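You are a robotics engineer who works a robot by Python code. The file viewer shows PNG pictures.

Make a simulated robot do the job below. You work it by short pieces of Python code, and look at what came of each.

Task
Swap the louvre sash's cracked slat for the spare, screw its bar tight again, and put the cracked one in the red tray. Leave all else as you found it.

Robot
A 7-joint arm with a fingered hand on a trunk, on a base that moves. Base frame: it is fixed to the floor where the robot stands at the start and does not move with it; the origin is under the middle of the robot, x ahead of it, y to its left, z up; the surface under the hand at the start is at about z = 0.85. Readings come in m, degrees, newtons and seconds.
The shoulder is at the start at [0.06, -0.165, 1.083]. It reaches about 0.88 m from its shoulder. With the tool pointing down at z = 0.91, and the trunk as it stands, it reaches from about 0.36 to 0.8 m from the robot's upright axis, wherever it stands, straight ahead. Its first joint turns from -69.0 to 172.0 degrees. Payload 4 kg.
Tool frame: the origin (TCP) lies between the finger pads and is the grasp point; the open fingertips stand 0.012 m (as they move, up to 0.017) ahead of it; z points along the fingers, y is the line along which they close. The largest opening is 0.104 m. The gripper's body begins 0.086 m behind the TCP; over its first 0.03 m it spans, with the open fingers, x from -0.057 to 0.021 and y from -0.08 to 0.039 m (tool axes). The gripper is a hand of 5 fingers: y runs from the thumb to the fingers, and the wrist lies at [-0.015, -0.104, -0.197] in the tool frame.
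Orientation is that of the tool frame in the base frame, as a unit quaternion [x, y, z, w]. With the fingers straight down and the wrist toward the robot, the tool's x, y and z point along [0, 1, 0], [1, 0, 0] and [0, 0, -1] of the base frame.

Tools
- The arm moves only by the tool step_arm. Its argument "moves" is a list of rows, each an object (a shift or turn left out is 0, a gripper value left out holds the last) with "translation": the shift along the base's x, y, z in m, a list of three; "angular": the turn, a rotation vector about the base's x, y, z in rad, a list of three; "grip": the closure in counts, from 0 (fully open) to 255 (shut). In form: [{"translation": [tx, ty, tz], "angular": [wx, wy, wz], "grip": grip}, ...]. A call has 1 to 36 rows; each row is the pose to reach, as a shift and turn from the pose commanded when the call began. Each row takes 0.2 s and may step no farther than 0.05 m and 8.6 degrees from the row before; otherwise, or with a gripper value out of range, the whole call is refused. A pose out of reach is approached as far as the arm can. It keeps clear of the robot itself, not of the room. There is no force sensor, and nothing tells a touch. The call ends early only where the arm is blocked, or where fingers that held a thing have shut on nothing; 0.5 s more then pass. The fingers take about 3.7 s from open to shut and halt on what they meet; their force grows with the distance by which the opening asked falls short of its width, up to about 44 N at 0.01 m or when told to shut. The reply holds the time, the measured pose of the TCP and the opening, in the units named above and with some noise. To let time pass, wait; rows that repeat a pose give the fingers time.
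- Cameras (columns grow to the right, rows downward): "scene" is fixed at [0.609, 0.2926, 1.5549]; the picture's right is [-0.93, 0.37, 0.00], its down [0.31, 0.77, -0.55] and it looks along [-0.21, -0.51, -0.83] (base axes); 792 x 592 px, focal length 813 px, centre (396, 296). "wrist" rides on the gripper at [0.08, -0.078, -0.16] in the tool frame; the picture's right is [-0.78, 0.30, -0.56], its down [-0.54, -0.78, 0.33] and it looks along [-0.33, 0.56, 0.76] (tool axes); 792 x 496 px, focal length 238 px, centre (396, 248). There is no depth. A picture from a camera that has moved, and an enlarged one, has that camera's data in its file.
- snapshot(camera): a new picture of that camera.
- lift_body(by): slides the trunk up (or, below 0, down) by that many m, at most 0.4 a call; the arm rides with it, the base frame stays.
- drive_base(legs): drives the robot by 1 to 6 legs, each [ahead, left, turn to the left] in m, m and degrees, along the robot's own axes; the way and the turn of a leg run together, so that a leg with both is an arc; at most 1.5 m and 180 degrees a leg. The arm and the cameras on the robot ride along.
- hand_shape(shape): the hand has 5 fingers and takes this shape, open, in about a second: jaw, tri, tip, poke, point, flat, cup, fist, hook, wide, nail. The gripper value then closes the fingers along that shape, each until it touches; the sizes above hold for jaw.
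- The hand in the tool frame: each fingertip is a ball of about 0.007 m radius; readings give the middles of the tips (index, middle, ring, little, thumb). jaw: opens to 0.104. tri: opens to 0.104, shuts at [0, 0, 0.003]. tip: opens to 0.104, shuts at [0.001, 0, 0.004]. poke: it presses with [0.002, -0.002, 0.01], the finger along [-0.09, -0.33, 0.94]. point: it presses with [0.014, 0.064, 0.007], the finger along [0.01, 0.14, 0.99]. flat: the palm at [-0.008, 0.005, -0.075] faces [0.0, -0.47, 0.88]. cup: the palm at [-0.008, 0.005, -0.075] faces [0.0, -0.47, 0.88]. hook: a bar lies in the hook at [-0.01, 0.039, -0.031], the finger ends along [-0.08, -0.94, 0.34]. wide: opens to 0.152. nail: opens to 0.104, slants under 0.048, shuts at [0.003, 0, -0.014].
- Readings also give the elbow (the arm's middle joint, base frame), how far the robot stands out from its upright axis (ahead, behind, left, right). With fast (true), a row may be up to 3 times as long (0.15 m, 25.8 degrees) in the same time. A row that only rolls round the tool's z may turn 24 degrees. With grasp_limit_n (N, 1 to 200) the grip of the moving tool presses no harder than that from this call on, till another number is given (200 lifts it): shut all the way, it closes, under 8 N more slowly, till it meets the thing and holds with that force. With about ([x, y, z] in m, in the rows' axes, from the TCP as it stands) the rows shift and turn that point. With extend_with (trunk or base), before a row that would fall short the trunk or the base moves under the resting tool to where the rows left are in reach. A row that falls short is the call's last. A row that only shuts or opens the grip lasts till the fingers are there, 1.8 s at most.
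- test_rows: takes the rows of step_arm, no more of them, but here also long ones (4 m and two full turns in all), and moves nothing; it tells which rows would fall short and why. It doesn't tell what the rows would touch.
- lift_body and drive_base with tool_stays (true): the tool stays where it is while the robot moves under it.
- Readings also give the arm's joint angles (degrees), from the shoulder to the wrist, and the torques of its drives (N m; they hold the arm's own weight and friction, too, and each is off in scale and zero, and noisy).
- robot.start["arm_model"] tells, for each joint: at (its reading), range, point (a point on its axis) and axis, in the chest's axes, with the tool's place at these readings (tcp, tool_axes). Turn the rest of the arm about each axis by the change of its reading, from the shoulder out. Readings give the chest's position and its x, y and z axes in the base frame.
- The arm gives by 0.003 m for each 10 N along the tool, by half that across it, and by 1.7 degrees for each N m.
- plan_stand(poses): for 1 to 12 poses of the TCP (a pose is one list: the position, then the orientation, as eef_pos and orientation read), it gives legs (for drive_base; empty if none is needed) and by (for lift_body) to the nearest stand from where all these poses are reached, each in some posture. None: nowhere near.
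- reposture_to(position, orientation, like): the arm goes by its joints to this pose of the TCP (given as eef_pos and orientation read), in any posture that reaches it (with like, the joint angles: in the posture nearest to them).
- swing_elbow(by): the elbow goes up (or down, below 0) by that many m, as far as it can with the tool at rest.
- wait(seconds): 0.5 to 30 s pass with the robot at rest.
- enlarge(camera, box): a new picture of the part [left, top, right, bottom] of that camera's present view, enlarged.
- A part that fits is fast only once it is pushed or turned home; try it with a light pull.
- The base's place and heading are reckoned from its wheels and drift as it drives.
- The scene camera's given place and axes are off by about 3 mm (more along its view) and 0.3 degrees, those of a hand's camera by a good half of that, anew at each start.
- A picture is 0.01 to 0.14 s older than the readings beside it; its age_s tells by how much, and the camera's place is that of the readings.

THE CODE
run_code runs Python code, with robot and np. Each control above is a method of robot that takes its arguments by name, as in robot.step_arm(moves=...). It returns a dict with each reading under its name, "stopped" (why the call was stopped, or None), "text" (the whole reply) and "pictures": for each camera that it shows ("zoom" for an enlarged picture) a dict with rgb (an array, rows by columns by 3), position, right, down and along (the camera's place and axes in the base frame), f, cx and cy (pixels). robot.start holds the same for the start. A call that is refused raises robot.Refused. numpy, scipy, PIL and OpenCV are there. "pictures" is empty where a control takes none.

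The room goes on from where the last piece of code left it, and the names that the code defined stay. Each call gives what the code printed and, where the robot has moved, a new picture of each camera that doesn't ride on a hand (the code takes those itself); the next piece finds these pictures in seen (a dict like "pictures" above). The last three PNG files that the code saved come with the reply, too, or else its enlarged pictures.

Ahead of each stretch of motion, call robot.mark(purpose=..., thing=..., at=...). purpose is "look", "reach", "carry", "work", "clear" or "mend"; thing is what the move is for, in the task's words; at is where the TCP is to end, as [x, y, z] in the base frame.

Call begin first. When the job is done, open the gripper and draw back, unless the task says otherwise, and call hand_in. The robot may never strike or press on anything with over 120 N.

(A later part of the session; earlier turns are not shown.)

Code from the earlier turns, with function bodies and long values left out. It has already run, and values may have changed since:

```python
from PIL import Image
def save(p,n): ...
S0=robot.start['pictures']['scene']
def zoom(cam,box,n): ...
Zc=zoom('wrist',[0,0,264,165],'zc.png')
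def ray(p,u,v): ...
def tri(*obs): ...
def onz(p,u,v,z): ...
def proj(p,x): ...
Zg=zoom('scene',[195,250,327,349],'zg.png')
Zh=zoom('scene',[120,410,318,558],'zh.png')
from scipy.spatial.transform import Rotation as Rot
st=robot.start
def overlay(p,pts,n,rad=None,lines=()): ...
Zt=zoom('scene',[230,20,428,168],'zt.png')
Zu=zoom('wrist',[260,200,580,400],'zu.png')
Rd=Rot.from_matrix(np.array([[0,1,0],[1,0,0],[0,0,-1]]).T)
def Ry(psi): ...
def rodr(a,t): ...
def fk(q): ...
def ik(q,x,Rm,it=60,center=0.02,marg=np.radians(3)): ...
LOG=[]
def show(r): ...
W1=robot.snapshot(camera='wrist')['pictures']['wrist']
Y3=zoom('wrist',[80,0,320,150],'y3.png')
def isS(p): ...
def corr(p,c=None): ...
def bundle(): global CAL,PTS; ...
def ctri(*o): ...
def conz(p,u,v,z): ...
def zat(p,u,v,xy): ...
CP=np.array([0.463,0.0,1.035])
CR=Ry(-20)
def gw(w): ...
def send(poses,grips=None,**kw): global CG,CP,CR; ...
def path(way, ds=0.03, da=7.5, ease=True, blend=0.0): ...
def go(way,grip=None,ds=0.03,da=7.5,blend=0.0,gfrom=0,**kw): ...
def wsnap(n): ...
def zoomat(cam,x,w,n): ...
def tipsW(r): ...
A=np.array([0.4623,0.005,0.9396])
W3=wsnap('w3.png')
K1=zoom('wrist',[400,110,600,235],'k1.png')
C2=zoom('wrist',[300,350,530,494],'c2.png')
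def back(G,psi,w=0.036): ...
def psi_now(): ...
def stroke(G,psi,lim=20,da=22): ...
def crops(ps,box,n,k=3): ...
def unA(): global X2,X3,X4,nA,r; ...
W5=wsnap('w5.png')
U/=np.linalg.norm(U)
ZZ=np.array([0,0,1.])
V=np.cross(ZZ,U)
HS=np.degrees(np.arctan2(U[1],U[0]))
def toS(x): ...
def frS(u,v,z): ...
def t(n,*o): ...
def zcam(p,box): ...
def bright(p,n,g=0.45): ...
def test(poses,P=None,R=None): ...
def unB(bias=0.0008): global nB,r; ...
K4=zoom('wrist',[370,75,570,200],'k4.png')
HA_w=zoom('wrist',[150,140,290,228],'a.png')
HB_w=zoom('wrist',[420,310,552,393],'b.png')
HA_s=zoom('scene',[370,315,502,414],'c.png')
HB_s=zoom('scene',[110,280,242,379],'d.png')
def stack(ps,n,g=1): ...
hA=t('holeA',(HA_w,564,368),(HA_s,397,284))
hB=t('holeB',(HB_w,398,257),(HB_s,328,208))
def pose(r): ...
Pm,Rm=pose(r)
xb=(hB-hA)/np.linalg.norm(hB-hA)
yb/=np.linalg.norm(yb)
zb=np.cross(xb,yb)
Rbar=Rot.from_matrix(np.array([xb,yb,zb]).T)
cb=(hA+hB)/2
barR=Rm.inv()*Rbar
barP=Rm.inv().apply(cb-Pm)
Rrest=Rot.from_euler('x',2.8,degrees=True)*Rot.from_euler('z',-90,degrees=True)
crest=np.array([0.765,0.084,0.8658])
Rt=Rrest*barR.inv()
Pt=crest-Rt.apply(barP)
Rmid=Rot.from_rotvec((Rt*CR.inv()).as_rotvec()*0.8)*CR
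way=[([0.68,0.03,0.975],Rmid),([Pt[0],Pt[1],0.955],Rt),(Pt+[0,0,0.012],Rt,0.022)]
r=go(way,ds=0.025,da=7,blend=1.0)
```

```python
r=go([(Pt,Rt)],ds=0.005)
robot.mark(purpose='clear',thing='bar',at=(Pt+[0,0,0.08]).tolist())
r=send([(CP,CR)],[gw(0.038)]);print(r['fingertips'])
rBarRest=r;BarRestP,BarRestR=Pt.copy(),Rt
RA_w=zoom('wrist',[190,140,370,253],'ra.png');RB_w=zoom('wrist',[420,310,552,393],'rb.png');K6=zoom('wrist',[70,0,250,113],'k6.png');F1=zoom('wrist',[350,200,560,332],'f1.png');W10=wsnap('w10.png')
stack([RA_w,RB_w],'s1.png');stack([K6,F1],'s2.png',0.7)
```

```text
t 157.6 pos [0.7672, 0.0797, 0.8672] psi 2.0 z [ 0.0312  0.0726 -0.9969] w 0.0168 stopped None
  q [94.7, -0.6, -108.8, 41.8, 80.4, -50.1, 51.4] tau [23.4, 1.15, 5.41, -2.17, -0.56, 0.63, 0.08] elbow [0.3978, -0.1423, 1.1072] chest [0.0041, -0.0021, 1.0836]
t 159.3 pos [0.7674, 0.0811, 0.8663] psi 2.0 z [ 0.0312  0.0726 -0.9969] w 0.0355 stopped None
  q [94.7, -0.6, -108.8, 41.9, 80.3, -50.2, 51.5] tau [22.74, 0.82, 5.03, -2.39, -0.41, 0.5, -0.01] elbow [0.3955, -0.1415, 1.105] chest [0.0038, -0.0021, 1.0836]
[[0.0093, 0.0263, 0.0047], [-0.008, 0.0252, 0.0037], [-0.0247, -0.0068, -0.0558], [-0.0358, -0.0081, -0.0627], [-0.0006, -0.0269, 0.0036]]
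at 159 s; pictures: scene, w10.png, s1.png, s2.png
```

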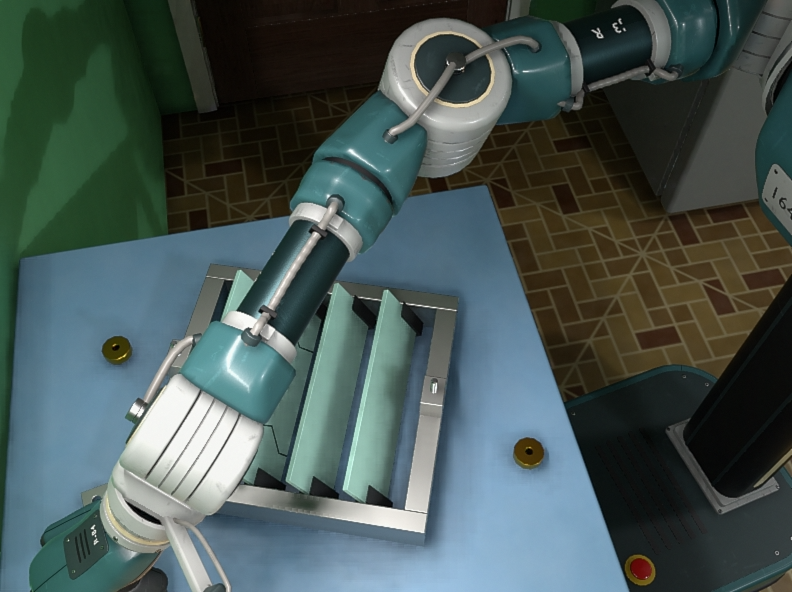

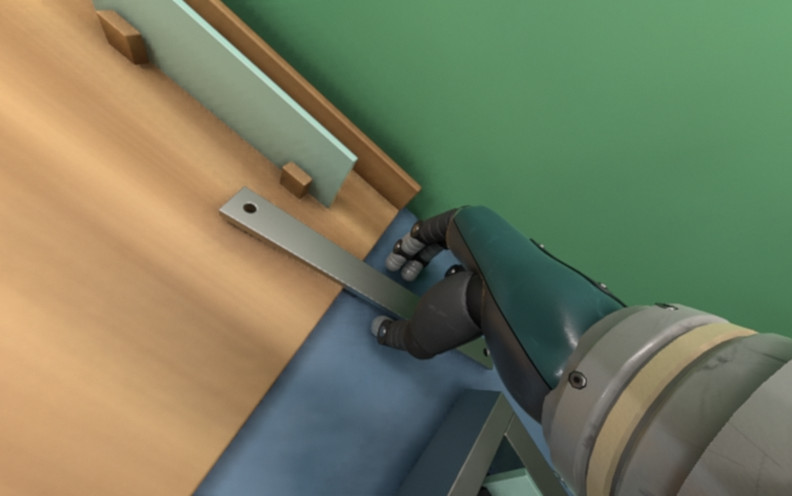

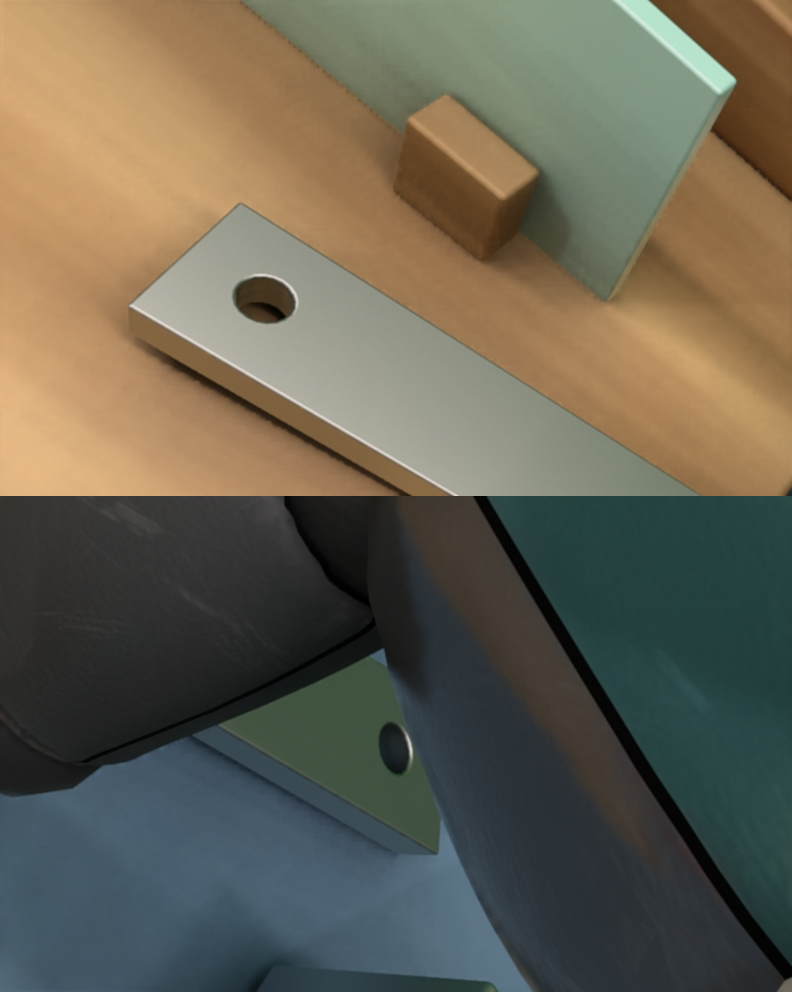

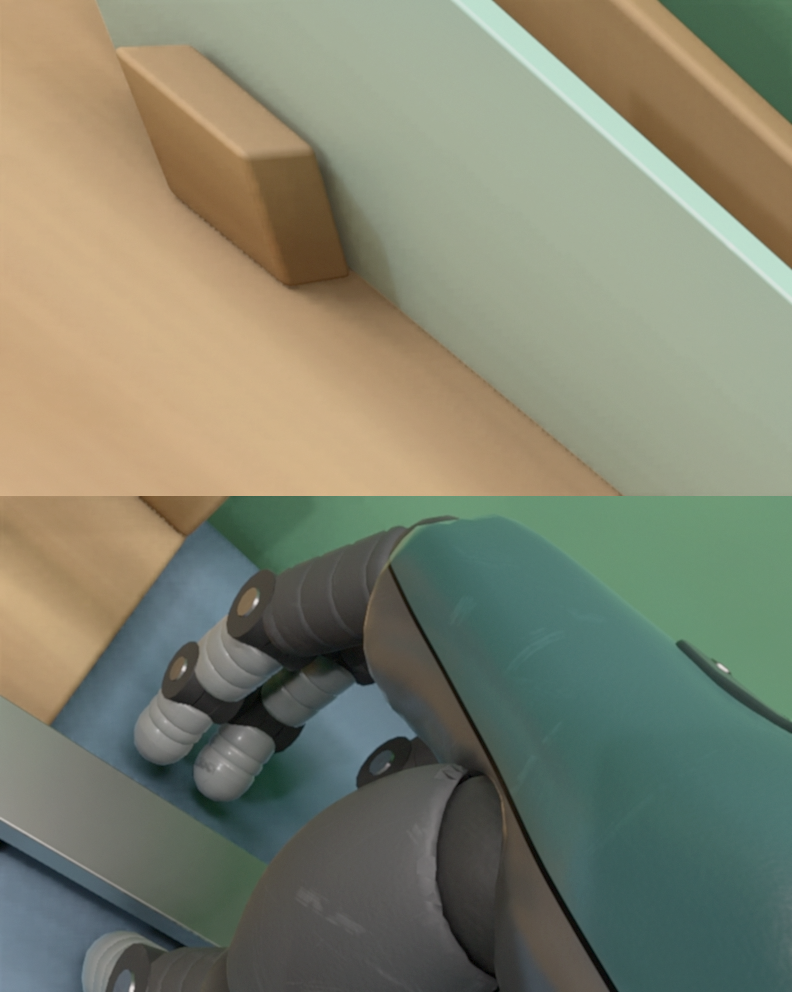

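```python
def toT(r,x):
    P,R=pose(r);return R.inv().apply(np.array(x)-P)
for n,a,b in (('DIP',(215,434),(367,72)),('PIP',(243,350),(400,60)),('thumbIP',(648,277),(281,386))):
    x,e=ctri((Zt,*a),(Zu,*b));print(n,toT(st,x),e)
def onplane(p,u,v,x0,n):
    o,d=ray(corr(p),u,v);return o+d*((x0-o)@n)/(d@n)
P_,R_=pose(r)
for n,a,xo in (('DIP',(178,172),0.0165),('PIP',(248,105),0.018),('thumbIP',(122,490),0.0085)):
    print(n,toT(r,onplane(F1,*a,P_+R_.apply([xo,0,0]),R_.apply([1,0,0]))))
rr=[l for l in LOG if abs(l['t']-13.0)<0.1][0];P_,R_=pose(rr)
u,v=proj(corr(S0),A);Zs=zcam(S0,[int(u-66),int(v-49.3),int(u+66),int(v+49.3)])
for n,a,xo in (('DIP',(217,352),0.0155),('PIP',(161,274),0.0175),('thumbIP',(604,326),0.0085)):
    print(n,toT(rr,onplane(Zs,*a,P_+R_.apply([xo,0,0]),R_.apply([1,0,0]))))
print(rr['fingertips'])
t('spare top -y',(Y3,590,180),(K1,505,386),(K4,451,366),(RA_w,722,94))
t('spare bot -y',(Y3,577,295),(K4,353,437),(RA_w,609,301))
```

```text
DIP [ 0.0159  0.0533 -0.0157] [0.00046689571933359095, 0.00046689571933368246]
PIP [ 0.0176  0.0445 -0.0393] [0.00040184615858129965, 0.0004018461585813845]
thumbIP [ 0.0111 -0.0526 -0.0221] [0.0005031255299610219, 0.0005031255299611573]
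DIP [ 0.0165  0.0333 -0.0113]
PIP [ 0.018   0.0392 -0.0359]
thumbIP [ 0.0085 -0.0369 -0.0197]
DIP [ 0.0155  0.0247 -0.0087]
PIP [ 0.0175  0.0323 -0.0334]
thumbIP [ 0.0085 -0.0283 -0.0183]
[[0.008, 0.016, 0.0041], [-0.0098, 0.0157, 0.0027], [-0.0252, -0.0054, -0.0661], [-0.037, -0.0068, -0.0692], [0.0003, -0.0176, 0.0024]]
spare top -y [0.8077 0.162  0.9192] S [0.216  0.3119 0.9192] [1.0103 0.2563 0.7213 0.8943]
spare bot -y [0.807  0.1614 0.8611] S [0.2157 0.311  0.8611] [0.8814 0.1965 0.7057]
at 159 s; pictures: none, as the robot has not moved
```

```python
def Rtilt(tilt,psi=None):
    psi=HS if psi is None else psi
    return Rot.from_euler('z',psi,degrees=True)*Rot.from_euler('y',tilt,degrees=True)*Rd
print(Rtilt(12).apply([0,0,1]))
E=0.5*U+0.866*ZZ;Nn=0.866*U-0.5*ZZ
PIN=np.array([0,-0.001,0.0035])
TOP3=frS(0.1553,0,0.9135);G3=TOP3-0.013*E
def tcp(x,R): return x-R.apply(PIN)
R12=Rtilt(12)
robot.mark(purpose='reach',thing='cracked slat',at=tcp(G3,R12).tolist())
r=send(path([(CP+[-0.001,-0.002,0.03],CR,0.02),([0.74,0.06,0.975],Rtilt(3,-5)),(tcp(G3+0.03*E,R12)+[0.005,0.01,0.045],R12),(tcp(G3+0.03*E,R12),R12,0.018)],blend=1.0),[None]*4+[gw(0.017)]+[None]*31)
print(r['fingertips'],[toS(x) for x in tipsW(r)])
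W11=wsnap('w11.png');X2=zoom('wrist',[310,200,520,332],'x2.png');X3=zoomat('scene',G3+0.04*E,160,'x3.png')
```

```text
[-0.1785  0.1066 -0.9781]
t 162.8 pos [0.604, -0.0805, 0.9318] psi -30.9 z [-0.181   0.1053 -0.9778] w 0.0169 stopped None
  q [113.0, 28.4, -112.1, 89.6, 85.0, -79.5, 91.0] tau [18.41, -0.3, 7.39, -2.49, -0.59, 0.01, -0.01] elbow [0.3455, -0.3096, 1.1979] chest [0.0031, -0.0012, 1.0825]
[[0.0087, 0.0161, 0.004], [-0.0091, 0.0158, 0.0042], [-0.0252, -0.0072, -0.0552], [-0.0359, -0.0082, -0.0606], [0.0006, -0.0173, 0.0023]] [array([0.1804, 0.008 , 0.9245]), array([ 0.1801, -0.0098,  0.9244]), array([ 0.17  , -0.0258,  0.9873]), array([ 0.1702, -0.0365,  0.9929]), array([ 0.1481, -0.0001,  0.9332])]
at 163 s; pictures: scene, w11.png, x2.png, x3.png
```

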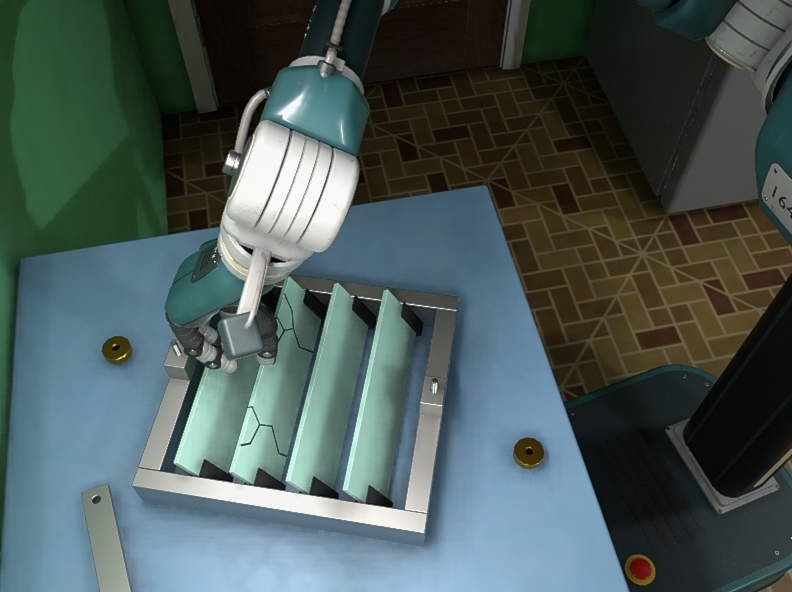

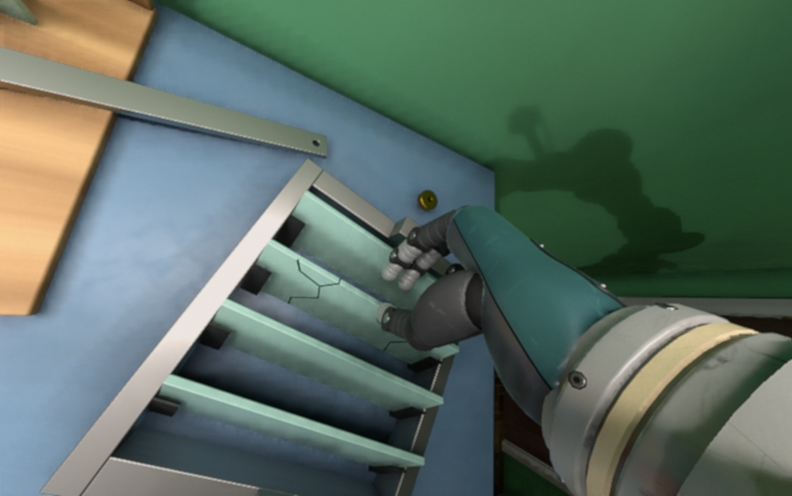

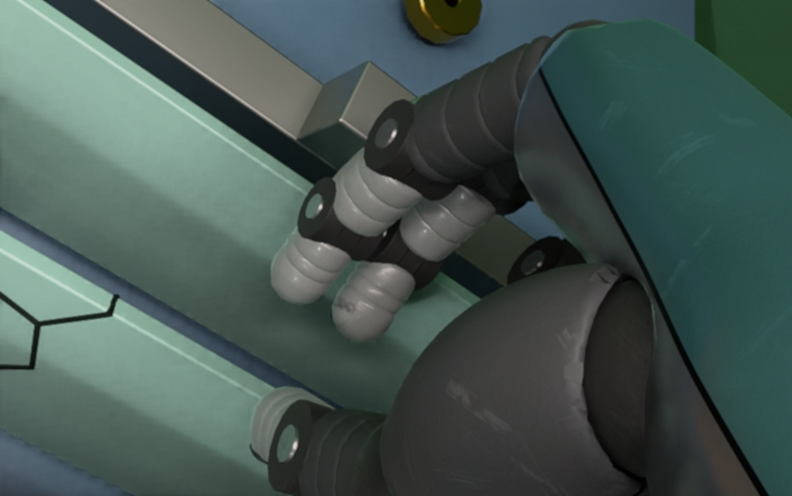

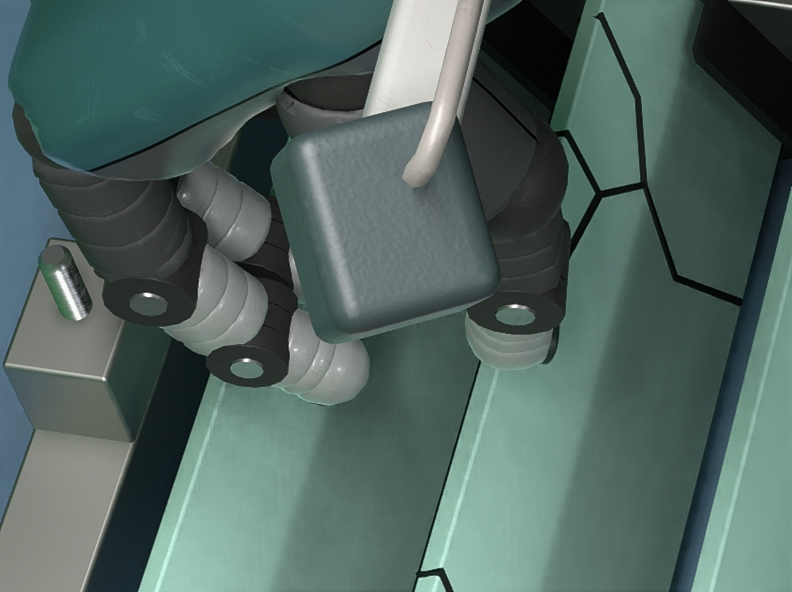

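```python
for n,a,b in (('DIP',(314,206),(246,368)),('PIP',(386,133),(148,303)),('IP',(287,442),(515,314))):
    x=t(n,(X2,*a),(X3,*b));print(toT(r,x))
r=go([(tcp(G3,R12),R12)],ds=0.007)
print(r['fingertips'],[toS(x) for x in tipsW(r)])
X2=zoom('wrist',[310,200,520,332],'x2.png');X3=zoomat('scene',G3+0.02*E,160,'x3.png')
```

```text
DIP [ 0.6359 -0.0811  0.9321] S [0.1932 0.0152 0.9321] [0.2671 0.2671]
[ 0.0159  0.027  -0.0061]
PIP [ 0.6471 -0.0833  0.9592] S [0.204  0.0189 0.9592] [0.3367 0.3367]
[ 0.0196  0.0319 -0.0349]
IP [ 0.5889 -0.0632  0.9504] S [0.1437 0.0064 0.9504] [0.2292 0.2292]
[ 0.0071 -0.0253 -0.0137]
t 164.3 pos [0.5923, -0.0725, 0.9064] psi -30.9 z [-0.181   0.1053 -0.9778] w 0.0169 stopped None
  q [111.1, 28.4, -112.8, 93.0, 82.6, -78.4, 95.2] tau [18.42, -0.51, 7.37, -2.06, -0.64, -0.1, 0.1] elbow [0.3486, -0.3099, 1.1854] chest [0.0031, -0.0012, 1.0825]
[[0.0087, 0.0161, 0.004], [-0.0091, 0.0158, 0.0042], [-0.0252, -0.0072, -0.0552], [-0.0359, -0.0082, -0.0606], [0.0006, -0.0173, 0.0023]] [array([0.1662, 0.0088, 0.8991]), array([ 0.1659, -0.009 ,  0.899 ]), array([ 0.1559, -0.0249,  0.9619]), array([ 0.156 , -0.0356,  0.9675]), array([0.1339, 0.0007, 0.9078])]
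at 164 s; pictures: scene, x2.png, x3.png
```

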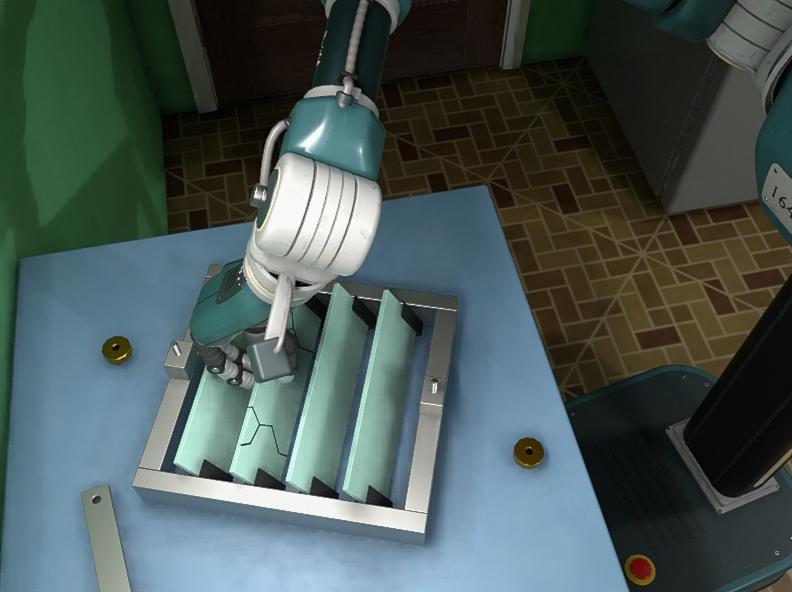

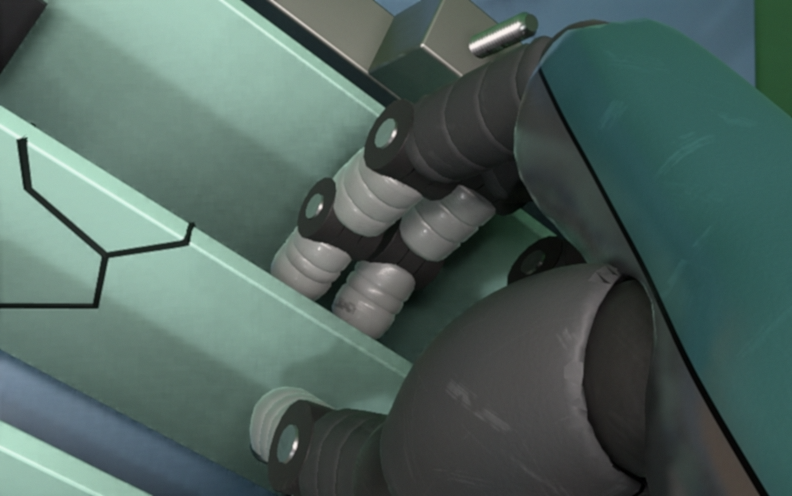

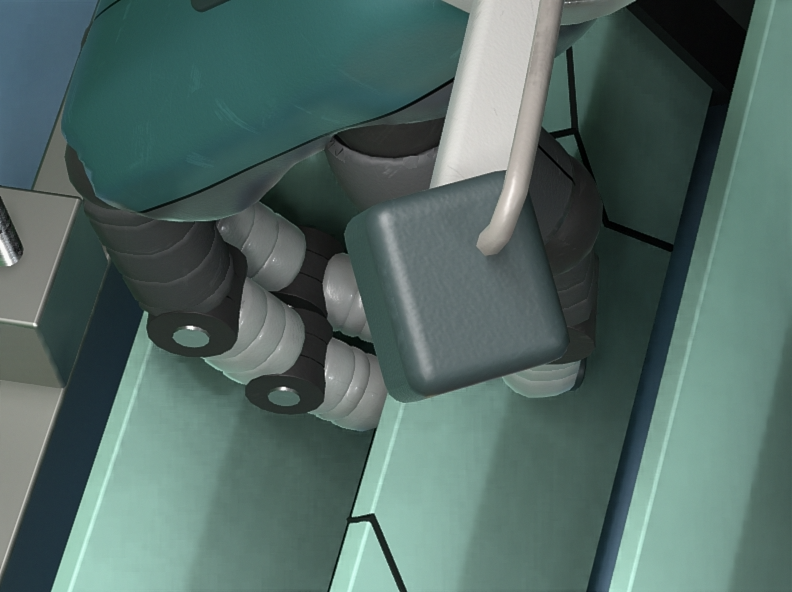

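```python
r=send([(CP,CR)],[255],grasp_limit_n=16);print(r['fingertips'],[toS(x) for x in tipsW(r)])
rSlatSeat=r;SlatSeatW=wsnap('w12.png');SlatSeatZ=zoom('wrist',[200,190,400,315],'x1.png')
robot.mark(purpose='work',thing='cracked slat',at=tcp(G3+0.06*E,Rtilt(22)).tolist())
r=go([(tcp(G3+0.022*E,Rtilt(20)),Rtilt(20))],ds=0.005);print(r['fingertips'],[toS(x) for x in tipsW(r)])
W13=wsnap('w13.png');X3=zoom('scene',[150,250,400,510],'x3.png')
```

```text
t 165.9 pos [0.5922, -0.0722, 0.9064] psi -30.8 z [-0.1838  0.1061 -0.9772] w 0.0002 stopped None
  q [111.1, 28.4, -112.8, 93.0, 82.7, -78.4, 95.1] tau [18.84, 0.43, 7.73, -2.94, -0.76, -0.12, 0.1] elbow [0.3486, -0.3099, 1.1854] chest [0.0031, -0.0011, 1.0825]
[[0.0087, 0.007, 0.0049], [-0.0105, 0.0074, 0.0045], [-0.0251, -0.0072, -0.0616], [-0.0365, -0.009, -0.0659], [0.0001, -0.0077, 0.0024]] [array([0.1569, 0.009 , 0.9001]), array([ 0.1574, -0.0102,  0.9005]), array([ 0.1572, -0.0246,  0.9682]), array([ 0.1564, -0.0359,  0.9728]), array([0.1431, 0.0004, 0.9057])]
t 167.5 pos [0.6013, -0.0775, 0.9252] psi -31.0 z [-0.2894  0.1758 -0.9409] w 0.0002 stopped None
  q [110.7, 28.4, -110.4, 84.6, 91.7, -80.1, 85.4] tau [20.47, -0.92, 8.09, -2.23, -0.49, -0.1, 0.07] elbow [0.3489, -0.3113, 1.1837] chest [0.0034, -0.0012, 1.0826]
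[[0.009, 0.0062, 0.0043], [-0.0105, 0.0074, 0.0045], [-0.0249, -0.0052, -0.0644], [-0.0369, -0.0062, -0.0704], [0.0001, -0.0077, 0.0024]] [array([0.166 , 0.0095, 0.9191]), array([ 0.167 , -0.01  ,  0.9184]), array([ 0.1785, -0.0246,  0.9875]), array([ 0.1795, -0.0366,  0.9935]), array([0.1536, 0.0006, 0.9255])]
at 167 s; pictures: scene, x1.png, w13.png, x3.png
```

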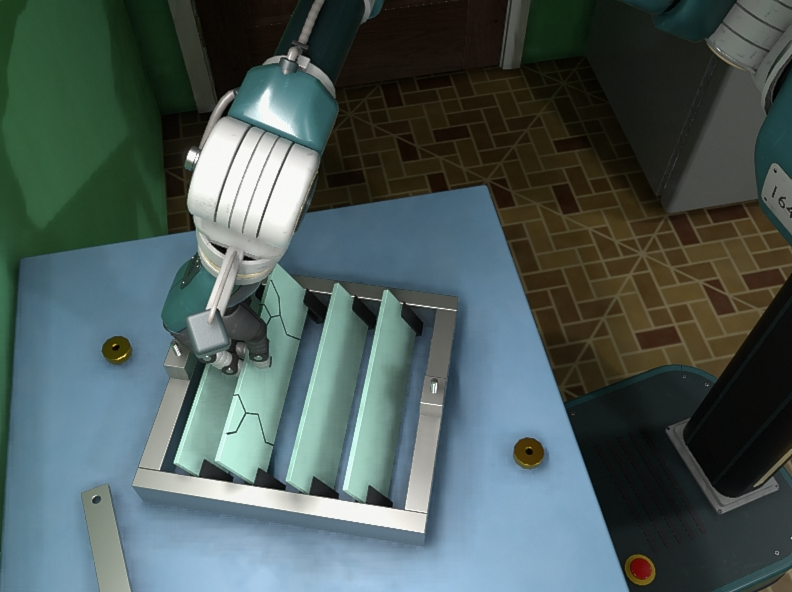

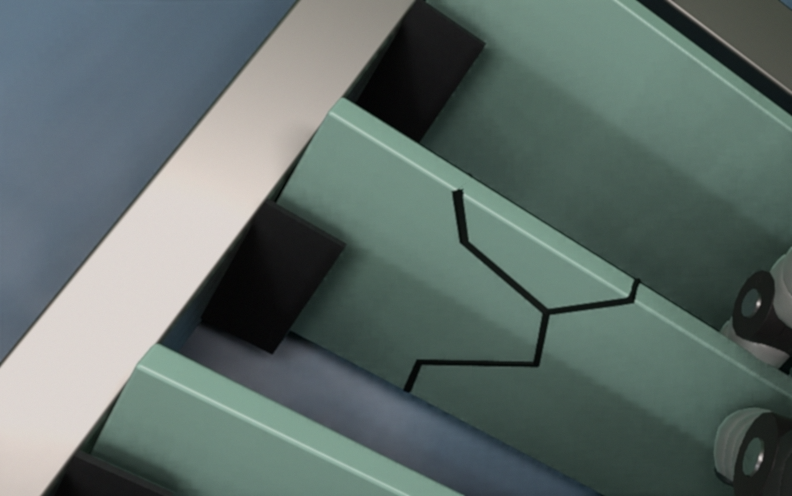

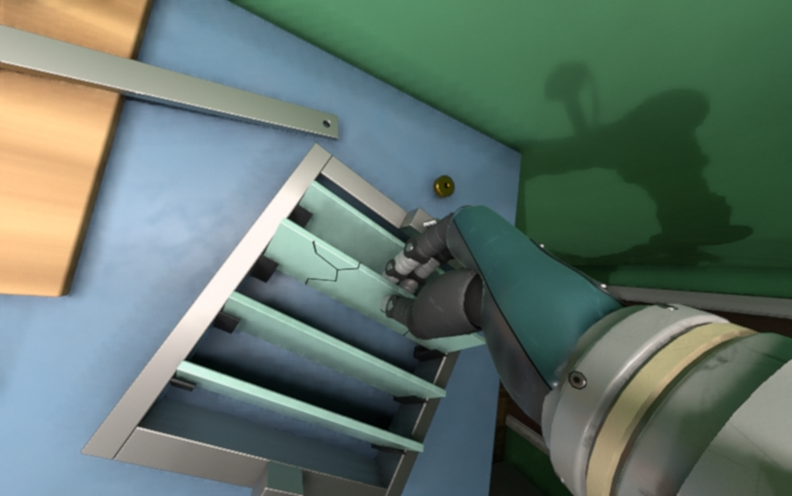

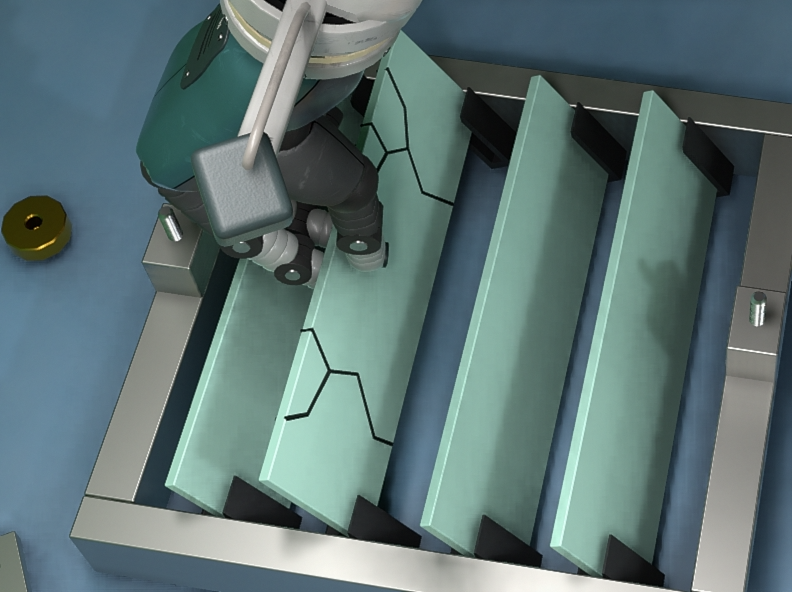

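```python
FU=frS(0.1532,0,0.9147)
def sl(p,u,v):
    x=onplane(p,u,v,FU,Nn);return np.array([(x-FU)@V,(x-FU)@E])
print(sl(X3,268,480),sl(X3,403,33),sl(X3,329,372),sl(Zh,559,59),sl(X3,387,153),sl(Zg,535,481))
X1=zoom('wrist',[200,190,400,315],'x1.png');X2=zoom('wrist',[380,310,512,393],'x2.png');X4=zoom('scene',[240,250,372,349],'x4.png');bright(X4,'x4.png',0.6);bright(X2,'x2.png',0.6)
```

```text
[0.0993 0.0196] [-0.0999  0.0194] [0.0496 0.0056] [ 0.0505 -0.0148] [-0.047   0.0087] [-0.0456 -0.0125]
at 167 s; pictures: x1.png, x4.png, x2.png
```

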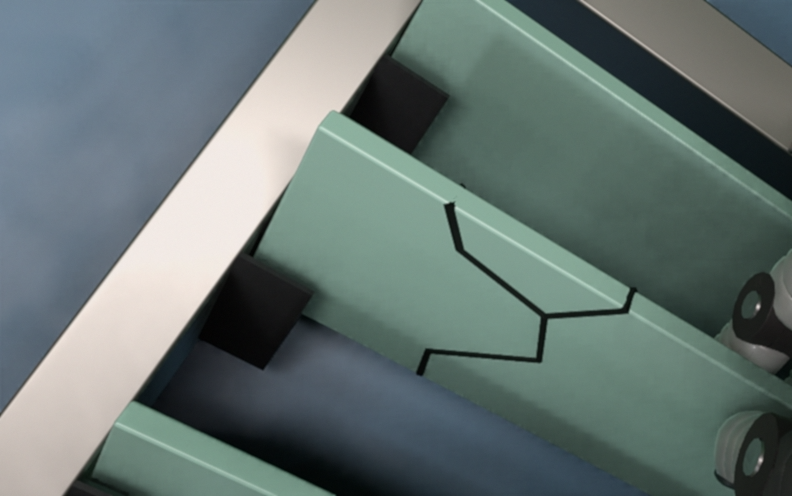

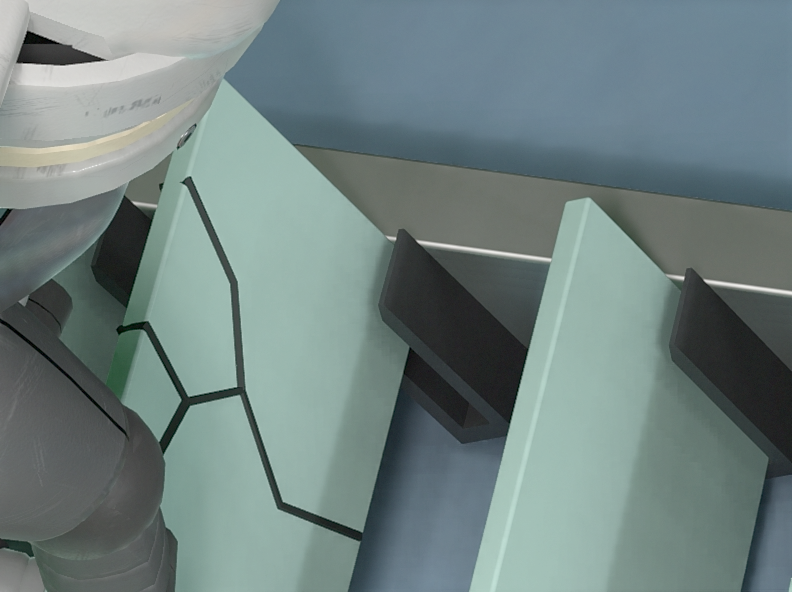

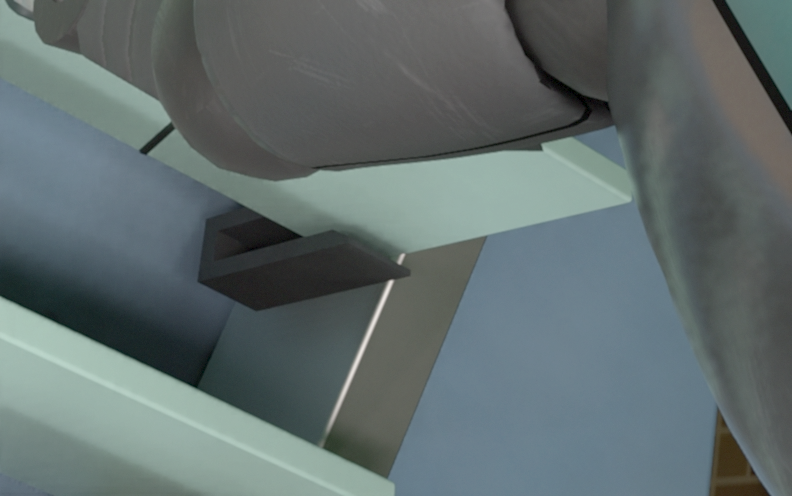

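```python
R22=Rtilt(22)
r=go([(tcp(G3+0.046*E,R22),R22,0.006),(tcp(G3+0.046*E,R22)+[0,0,0.065],R22,0.016)],blend=0.8);print(r['fingertips'])
rHold=r;W14=wsnap('w14.png');H1=zoom('wrist',[220,180,420,305],'x1.png');H2=zoom('wrist',[380,290,512,373],'x2.png');H3=zoom('scene',[120,200,400,510],'x3.png')
stack([H1,H2],'s1.png');save(W14,'w14.png')
```

```text
t 169.8 pos [0.6113, -0.0851, 1.0107] psi -31.1 z [-0.322   0.1903 -0.9274] w 0.0002 stopped None
  q [116.1, 26.3, -106.7, 75.0, 98.7, -88.5, 76.5] tau [20.33, -1.01, 7.66, -3.3, -0.35, -0.03, 0.08] elbow [0.3479, -0.3004, 1.2145] chest [0.0034, -0.0012, 1.0829]
[[0.0094, 0.0057, 0.0038], [-0.0097, 0.0072, 0.0045], [-0.0249, -0.0052, -0.0644], [-0.0369, -0.0062, -0.0704], [0.0001, -0.0077, 0.0024]]
at 170 s; pictures: scene, x3.png, s1.png, w14.png
```

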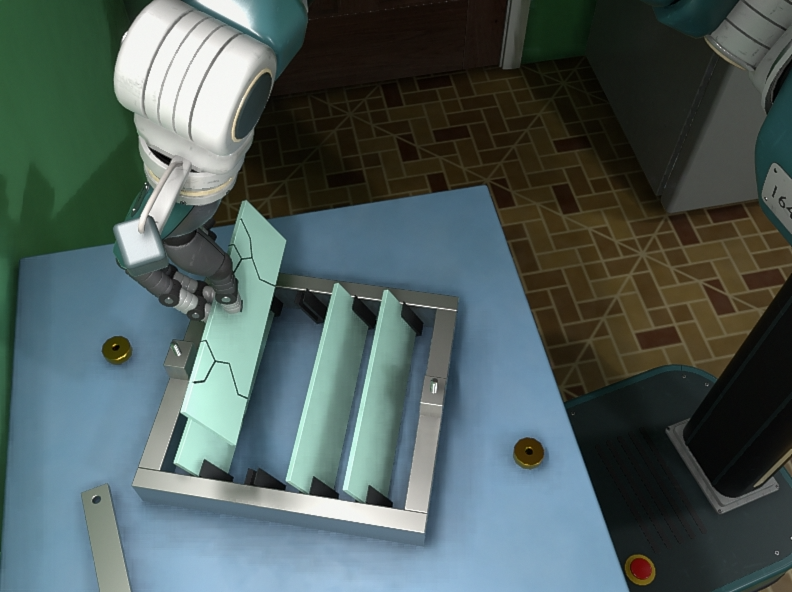

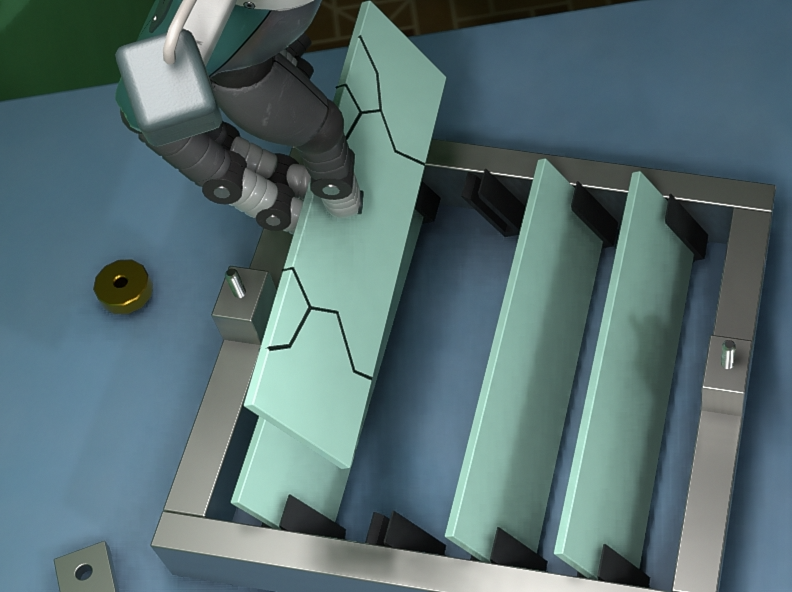

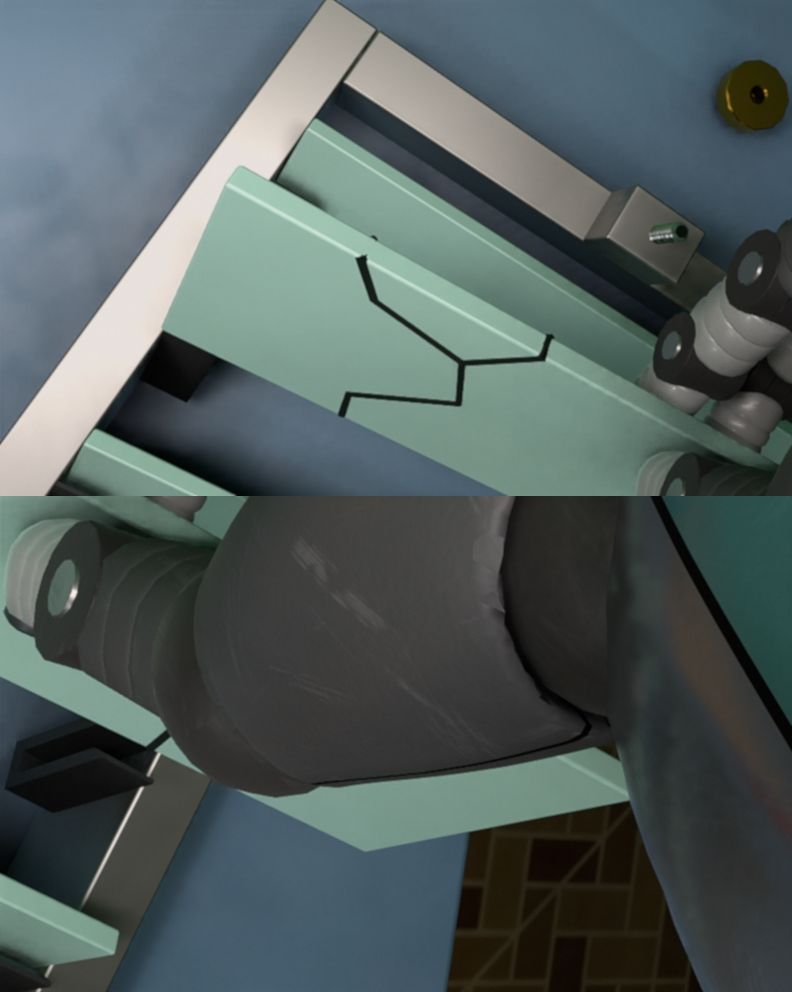

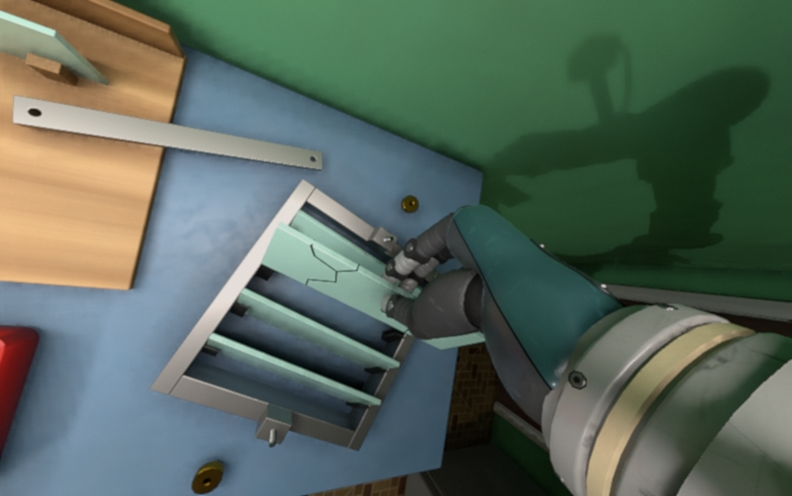

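```python
c1=t('top+',(H1,228,183),(H3,257,405));c2=t('bot+',(H1,162,329),(H3,351,467));c3=t('top-',(H2,631,302),(H3,370,1));c4=t('bot-',(H2,366,355),(H3,446,76))
for c in (c1,c2,c3,c4):print(toT(r,c))
print(np.linalg.norm(c1-c2),np.linalg.norm(c3-c4),np.linalg.norm(c1-c3),np.linalg.norm(c2-c4))
CLm_s=zoom('scene',[250,255,382,354],'a.png');CLp_s=zoom('scene',[200,430,332,529],'a.png');CLm_w=zoom('wrist',[330,300,462,383],'a.png');CLp_w=zoom('wrist',[200,235,332,318],'a.png')
def big(p,box,n,k=4,g=0.5):
    a=((np.asarray(p['rgb'])/255.)**g*255).astype(np.uint8)
    Image.fromarray(a).crop(box).resize(((box[2]-box[0])*k,(box[3]-box[1])*k),Image.BICUBIC).save(n)
big(CLm_s,(270,190,490,430),'b1.png');big(CLp_s,(240,200,520,380),'b2.png');big(CLm_w,(280,130,480,280),'b3.png')
```

```text
top+ [0.6599 0.0005 1.0162] S [0.172  0.0974 1.0162] [0.64 0.64]
bot+ [0.6344 0.0143 0.9658] S [0.143  0.0963 0.9658] [0.2263 0.2263]
top- [ 0.5652 -0.1723  1.0229] S [ 0.1793 -0.0994  1.0229] [0.4879 0.4879]
bot- [ 0.5395 -0.1605  0.9701] S [ 0.1512 -0.1025  0.9701] [0.6331 0.6331]
[ 0.0983 -0.0044 -0.0045]
[ 0.0973 -0.0124  0.0531]
[-0.0985  0.0006 -0.0131]
[-0.1015 -0.0058  0.0464]
0.058141007979297506 0.05991205742709291 0.19712120883098666 0.1989520638076394
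at 170 s; pictures: b1.png, b2.png, b3.png
```

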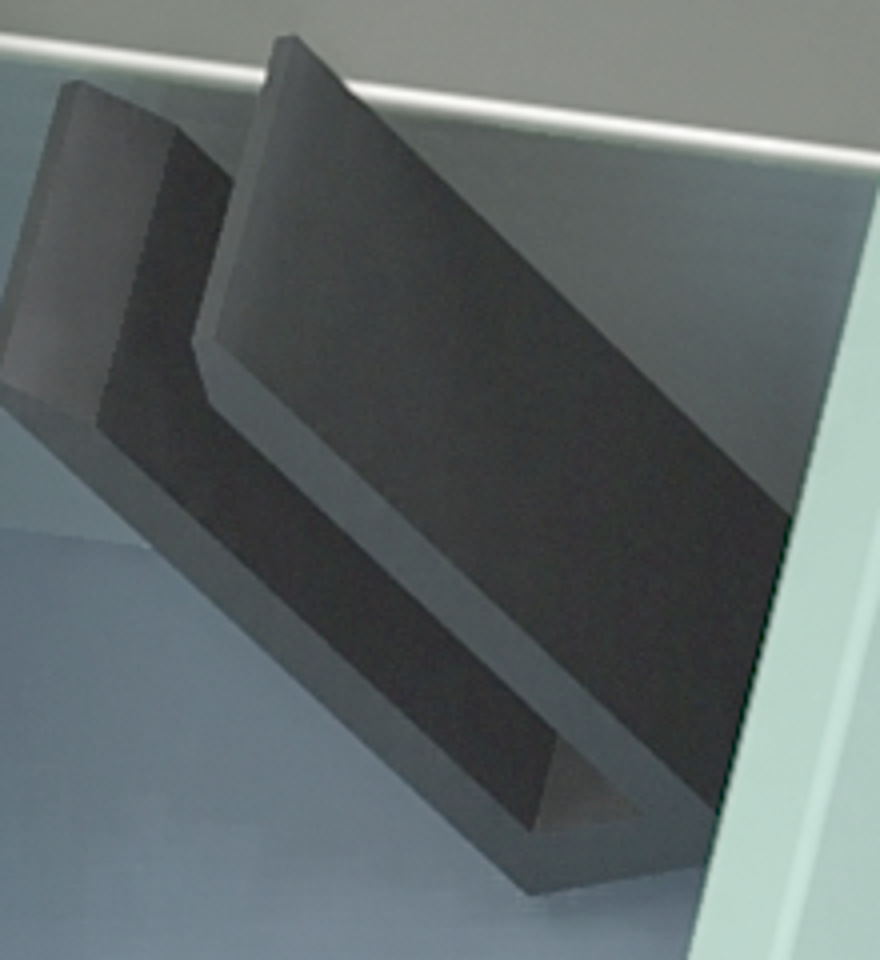

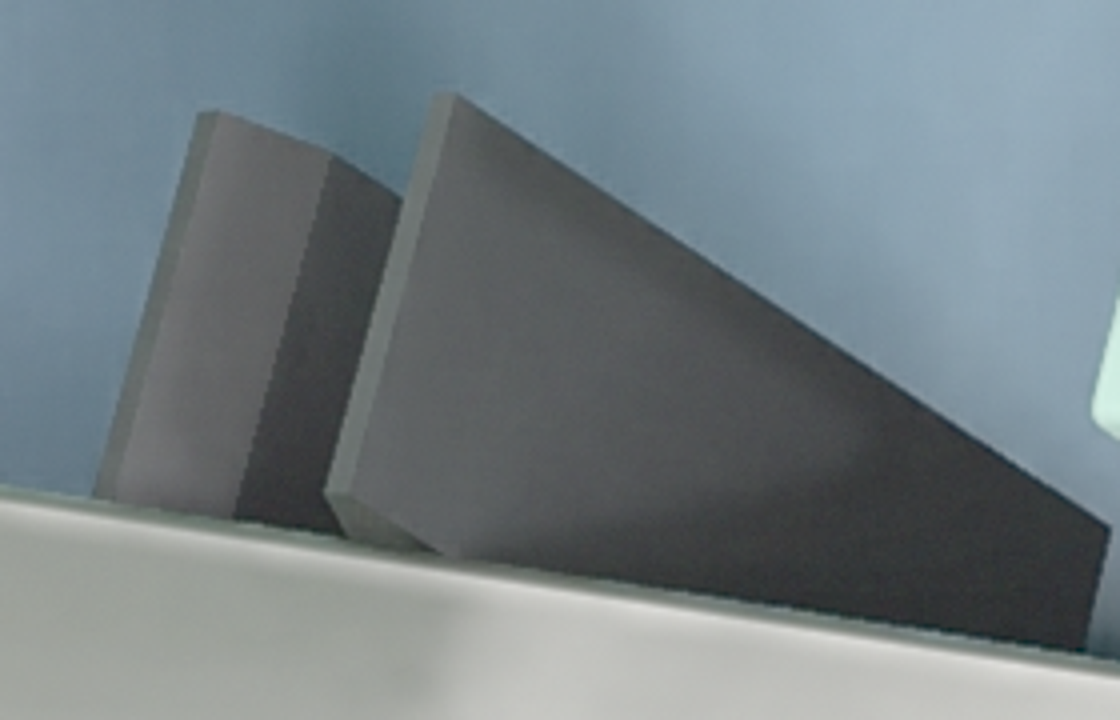

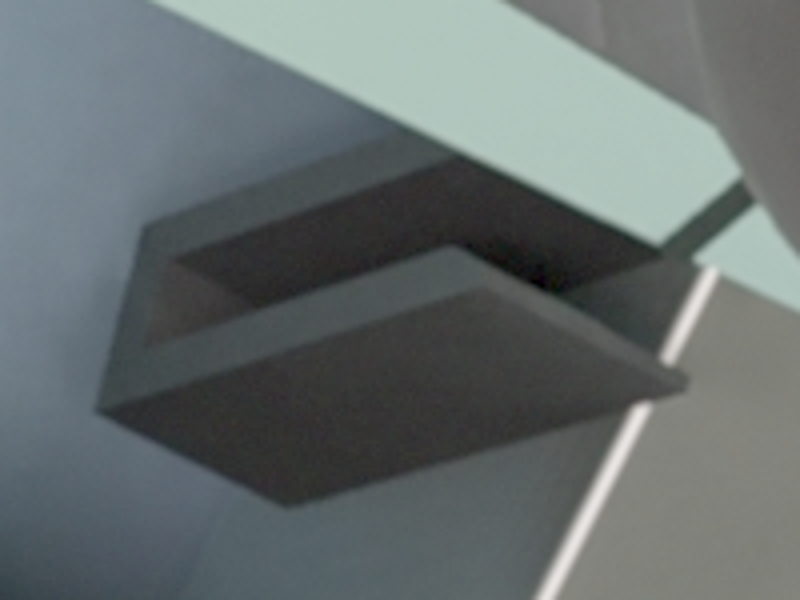

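```python
def onv(p,u,v,vv): return toS(onplane(p,u,v,frS(0,vv,0),V))
for n,(a,b),vv in (('-lower tip',(82,80),-0.1017),('-upper tip',(277,36),-0.1017),('-upper tip in',(193,342),-0.0867),('-throat lower',(97,425),-0.0867),('-throat upper',(212,405),-0.0867),('-floor lower',(533,831),-0.0867),('-floor upper',(645,815),-0.0867)):
    print(n,onv(CLm_s,270+a/4,190+b/4,vv))
for n,(a,b),vv in (('+lower tip',(220,110),0.0867),('+upper tip',(436,93),0.0867),('+upper tip out',(325,492),0.1017),('+throat lower',(332,153),0.0867)):
    print(n,onv(CLp_s,240+a/4,200+b/4,vv))
t('floor lower',(CLm_s,270+533/4,190+831/4),(CLm_w,280+170/4,130+258/4))
t('upper tip out',(CLm_s,270+297/4,190+36/4),(CLm_w,280+686/4,130+394/4))
print('rail inner -',toS(conz(CLm_s,270+600/4,190+133/4,0.8903)),'rail inner +',toS(conz(CLp_s,240+560/4,200+567/4,0.8906)))
FL1=zoom('wrist',[0,250,400,496],'a.png')
big(W5,(100,80,480,496),'b1.png',2,0.6);big(W3,(0,0,380,496),'b2.png',2,0.6)
for p in ((W5,309,284),(W5,140,480),(W5,415,160)):print(conz(*p,0.0),conz(*p,0.8))
for p in ((W5,216,285),(W3,160,320),(W3,130,280),(W1,305,450)):print('base',conz(*p,0.25))
print('table edge',conz(W5,505,57,0.851),conz(W3,305,0,0.851),conz(W3,135,495,0.851))
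```

```text
-lower tip [ 0.1481 -0.1017  0.8888]
-upper tip [ 0.1393 -0.1017  0.8942]
-upper tip in [ 0.1394 -0.0867  0.8938]
-throat lower [ 0.1442 -0.0867  0.8864]
-throat upper [ 0.1391 -0.0867  0.8892]
-floor lower [ 0.1282 -0.0867  0.8588]
-floor upper [ 0.1232 -0.0867  0.8614]
+lower tip [0.1474 0.0867 0.8908]
+upper tip [0.1386 0.0867 0.8961]
+upper tip out [0.1387 0.1017 0.8959]
+throat lower [0.1436 0.0867 0.8882]
floor lower [ 0.5273 -0.1359  0.8593] S [ 0.128  -0.0877  0.8593] [1.0868 1.0868]
upper tip out [ 0.5287 -0.1532  0.8962] S [ 0.1381 -0.1017  0.8962] [1.0219 1.0219]
rail inner - [ 0.126  -0.1016  0.8903] rail inner + [0.1311 0.1012 0.8906]
[0.439  0.3245 0.    ] [0.3403 0.0658 0.8   ]
[ 0.3184 -0.3274  0.    ] [ 0.3134 -0.0795  0.8   ]
[0.6485 1.4834 0.    ] [0.3869 0.324  0.8   ]
base [0.2003 0.1241 0.25  ]
base [0.2161 0.0734 0.25  ]
base [0.1483 0.176  0.25  ]
base [ 0.1383 -0.1831  0.25  ]
table edge [0.5014 0.9506 0.851 ] [0.4186 0.509  0.851 ] [ 0.3134 -0.0972  0.851 ]
at 170 s; pictures: a.png, b1.png, b2.png
```

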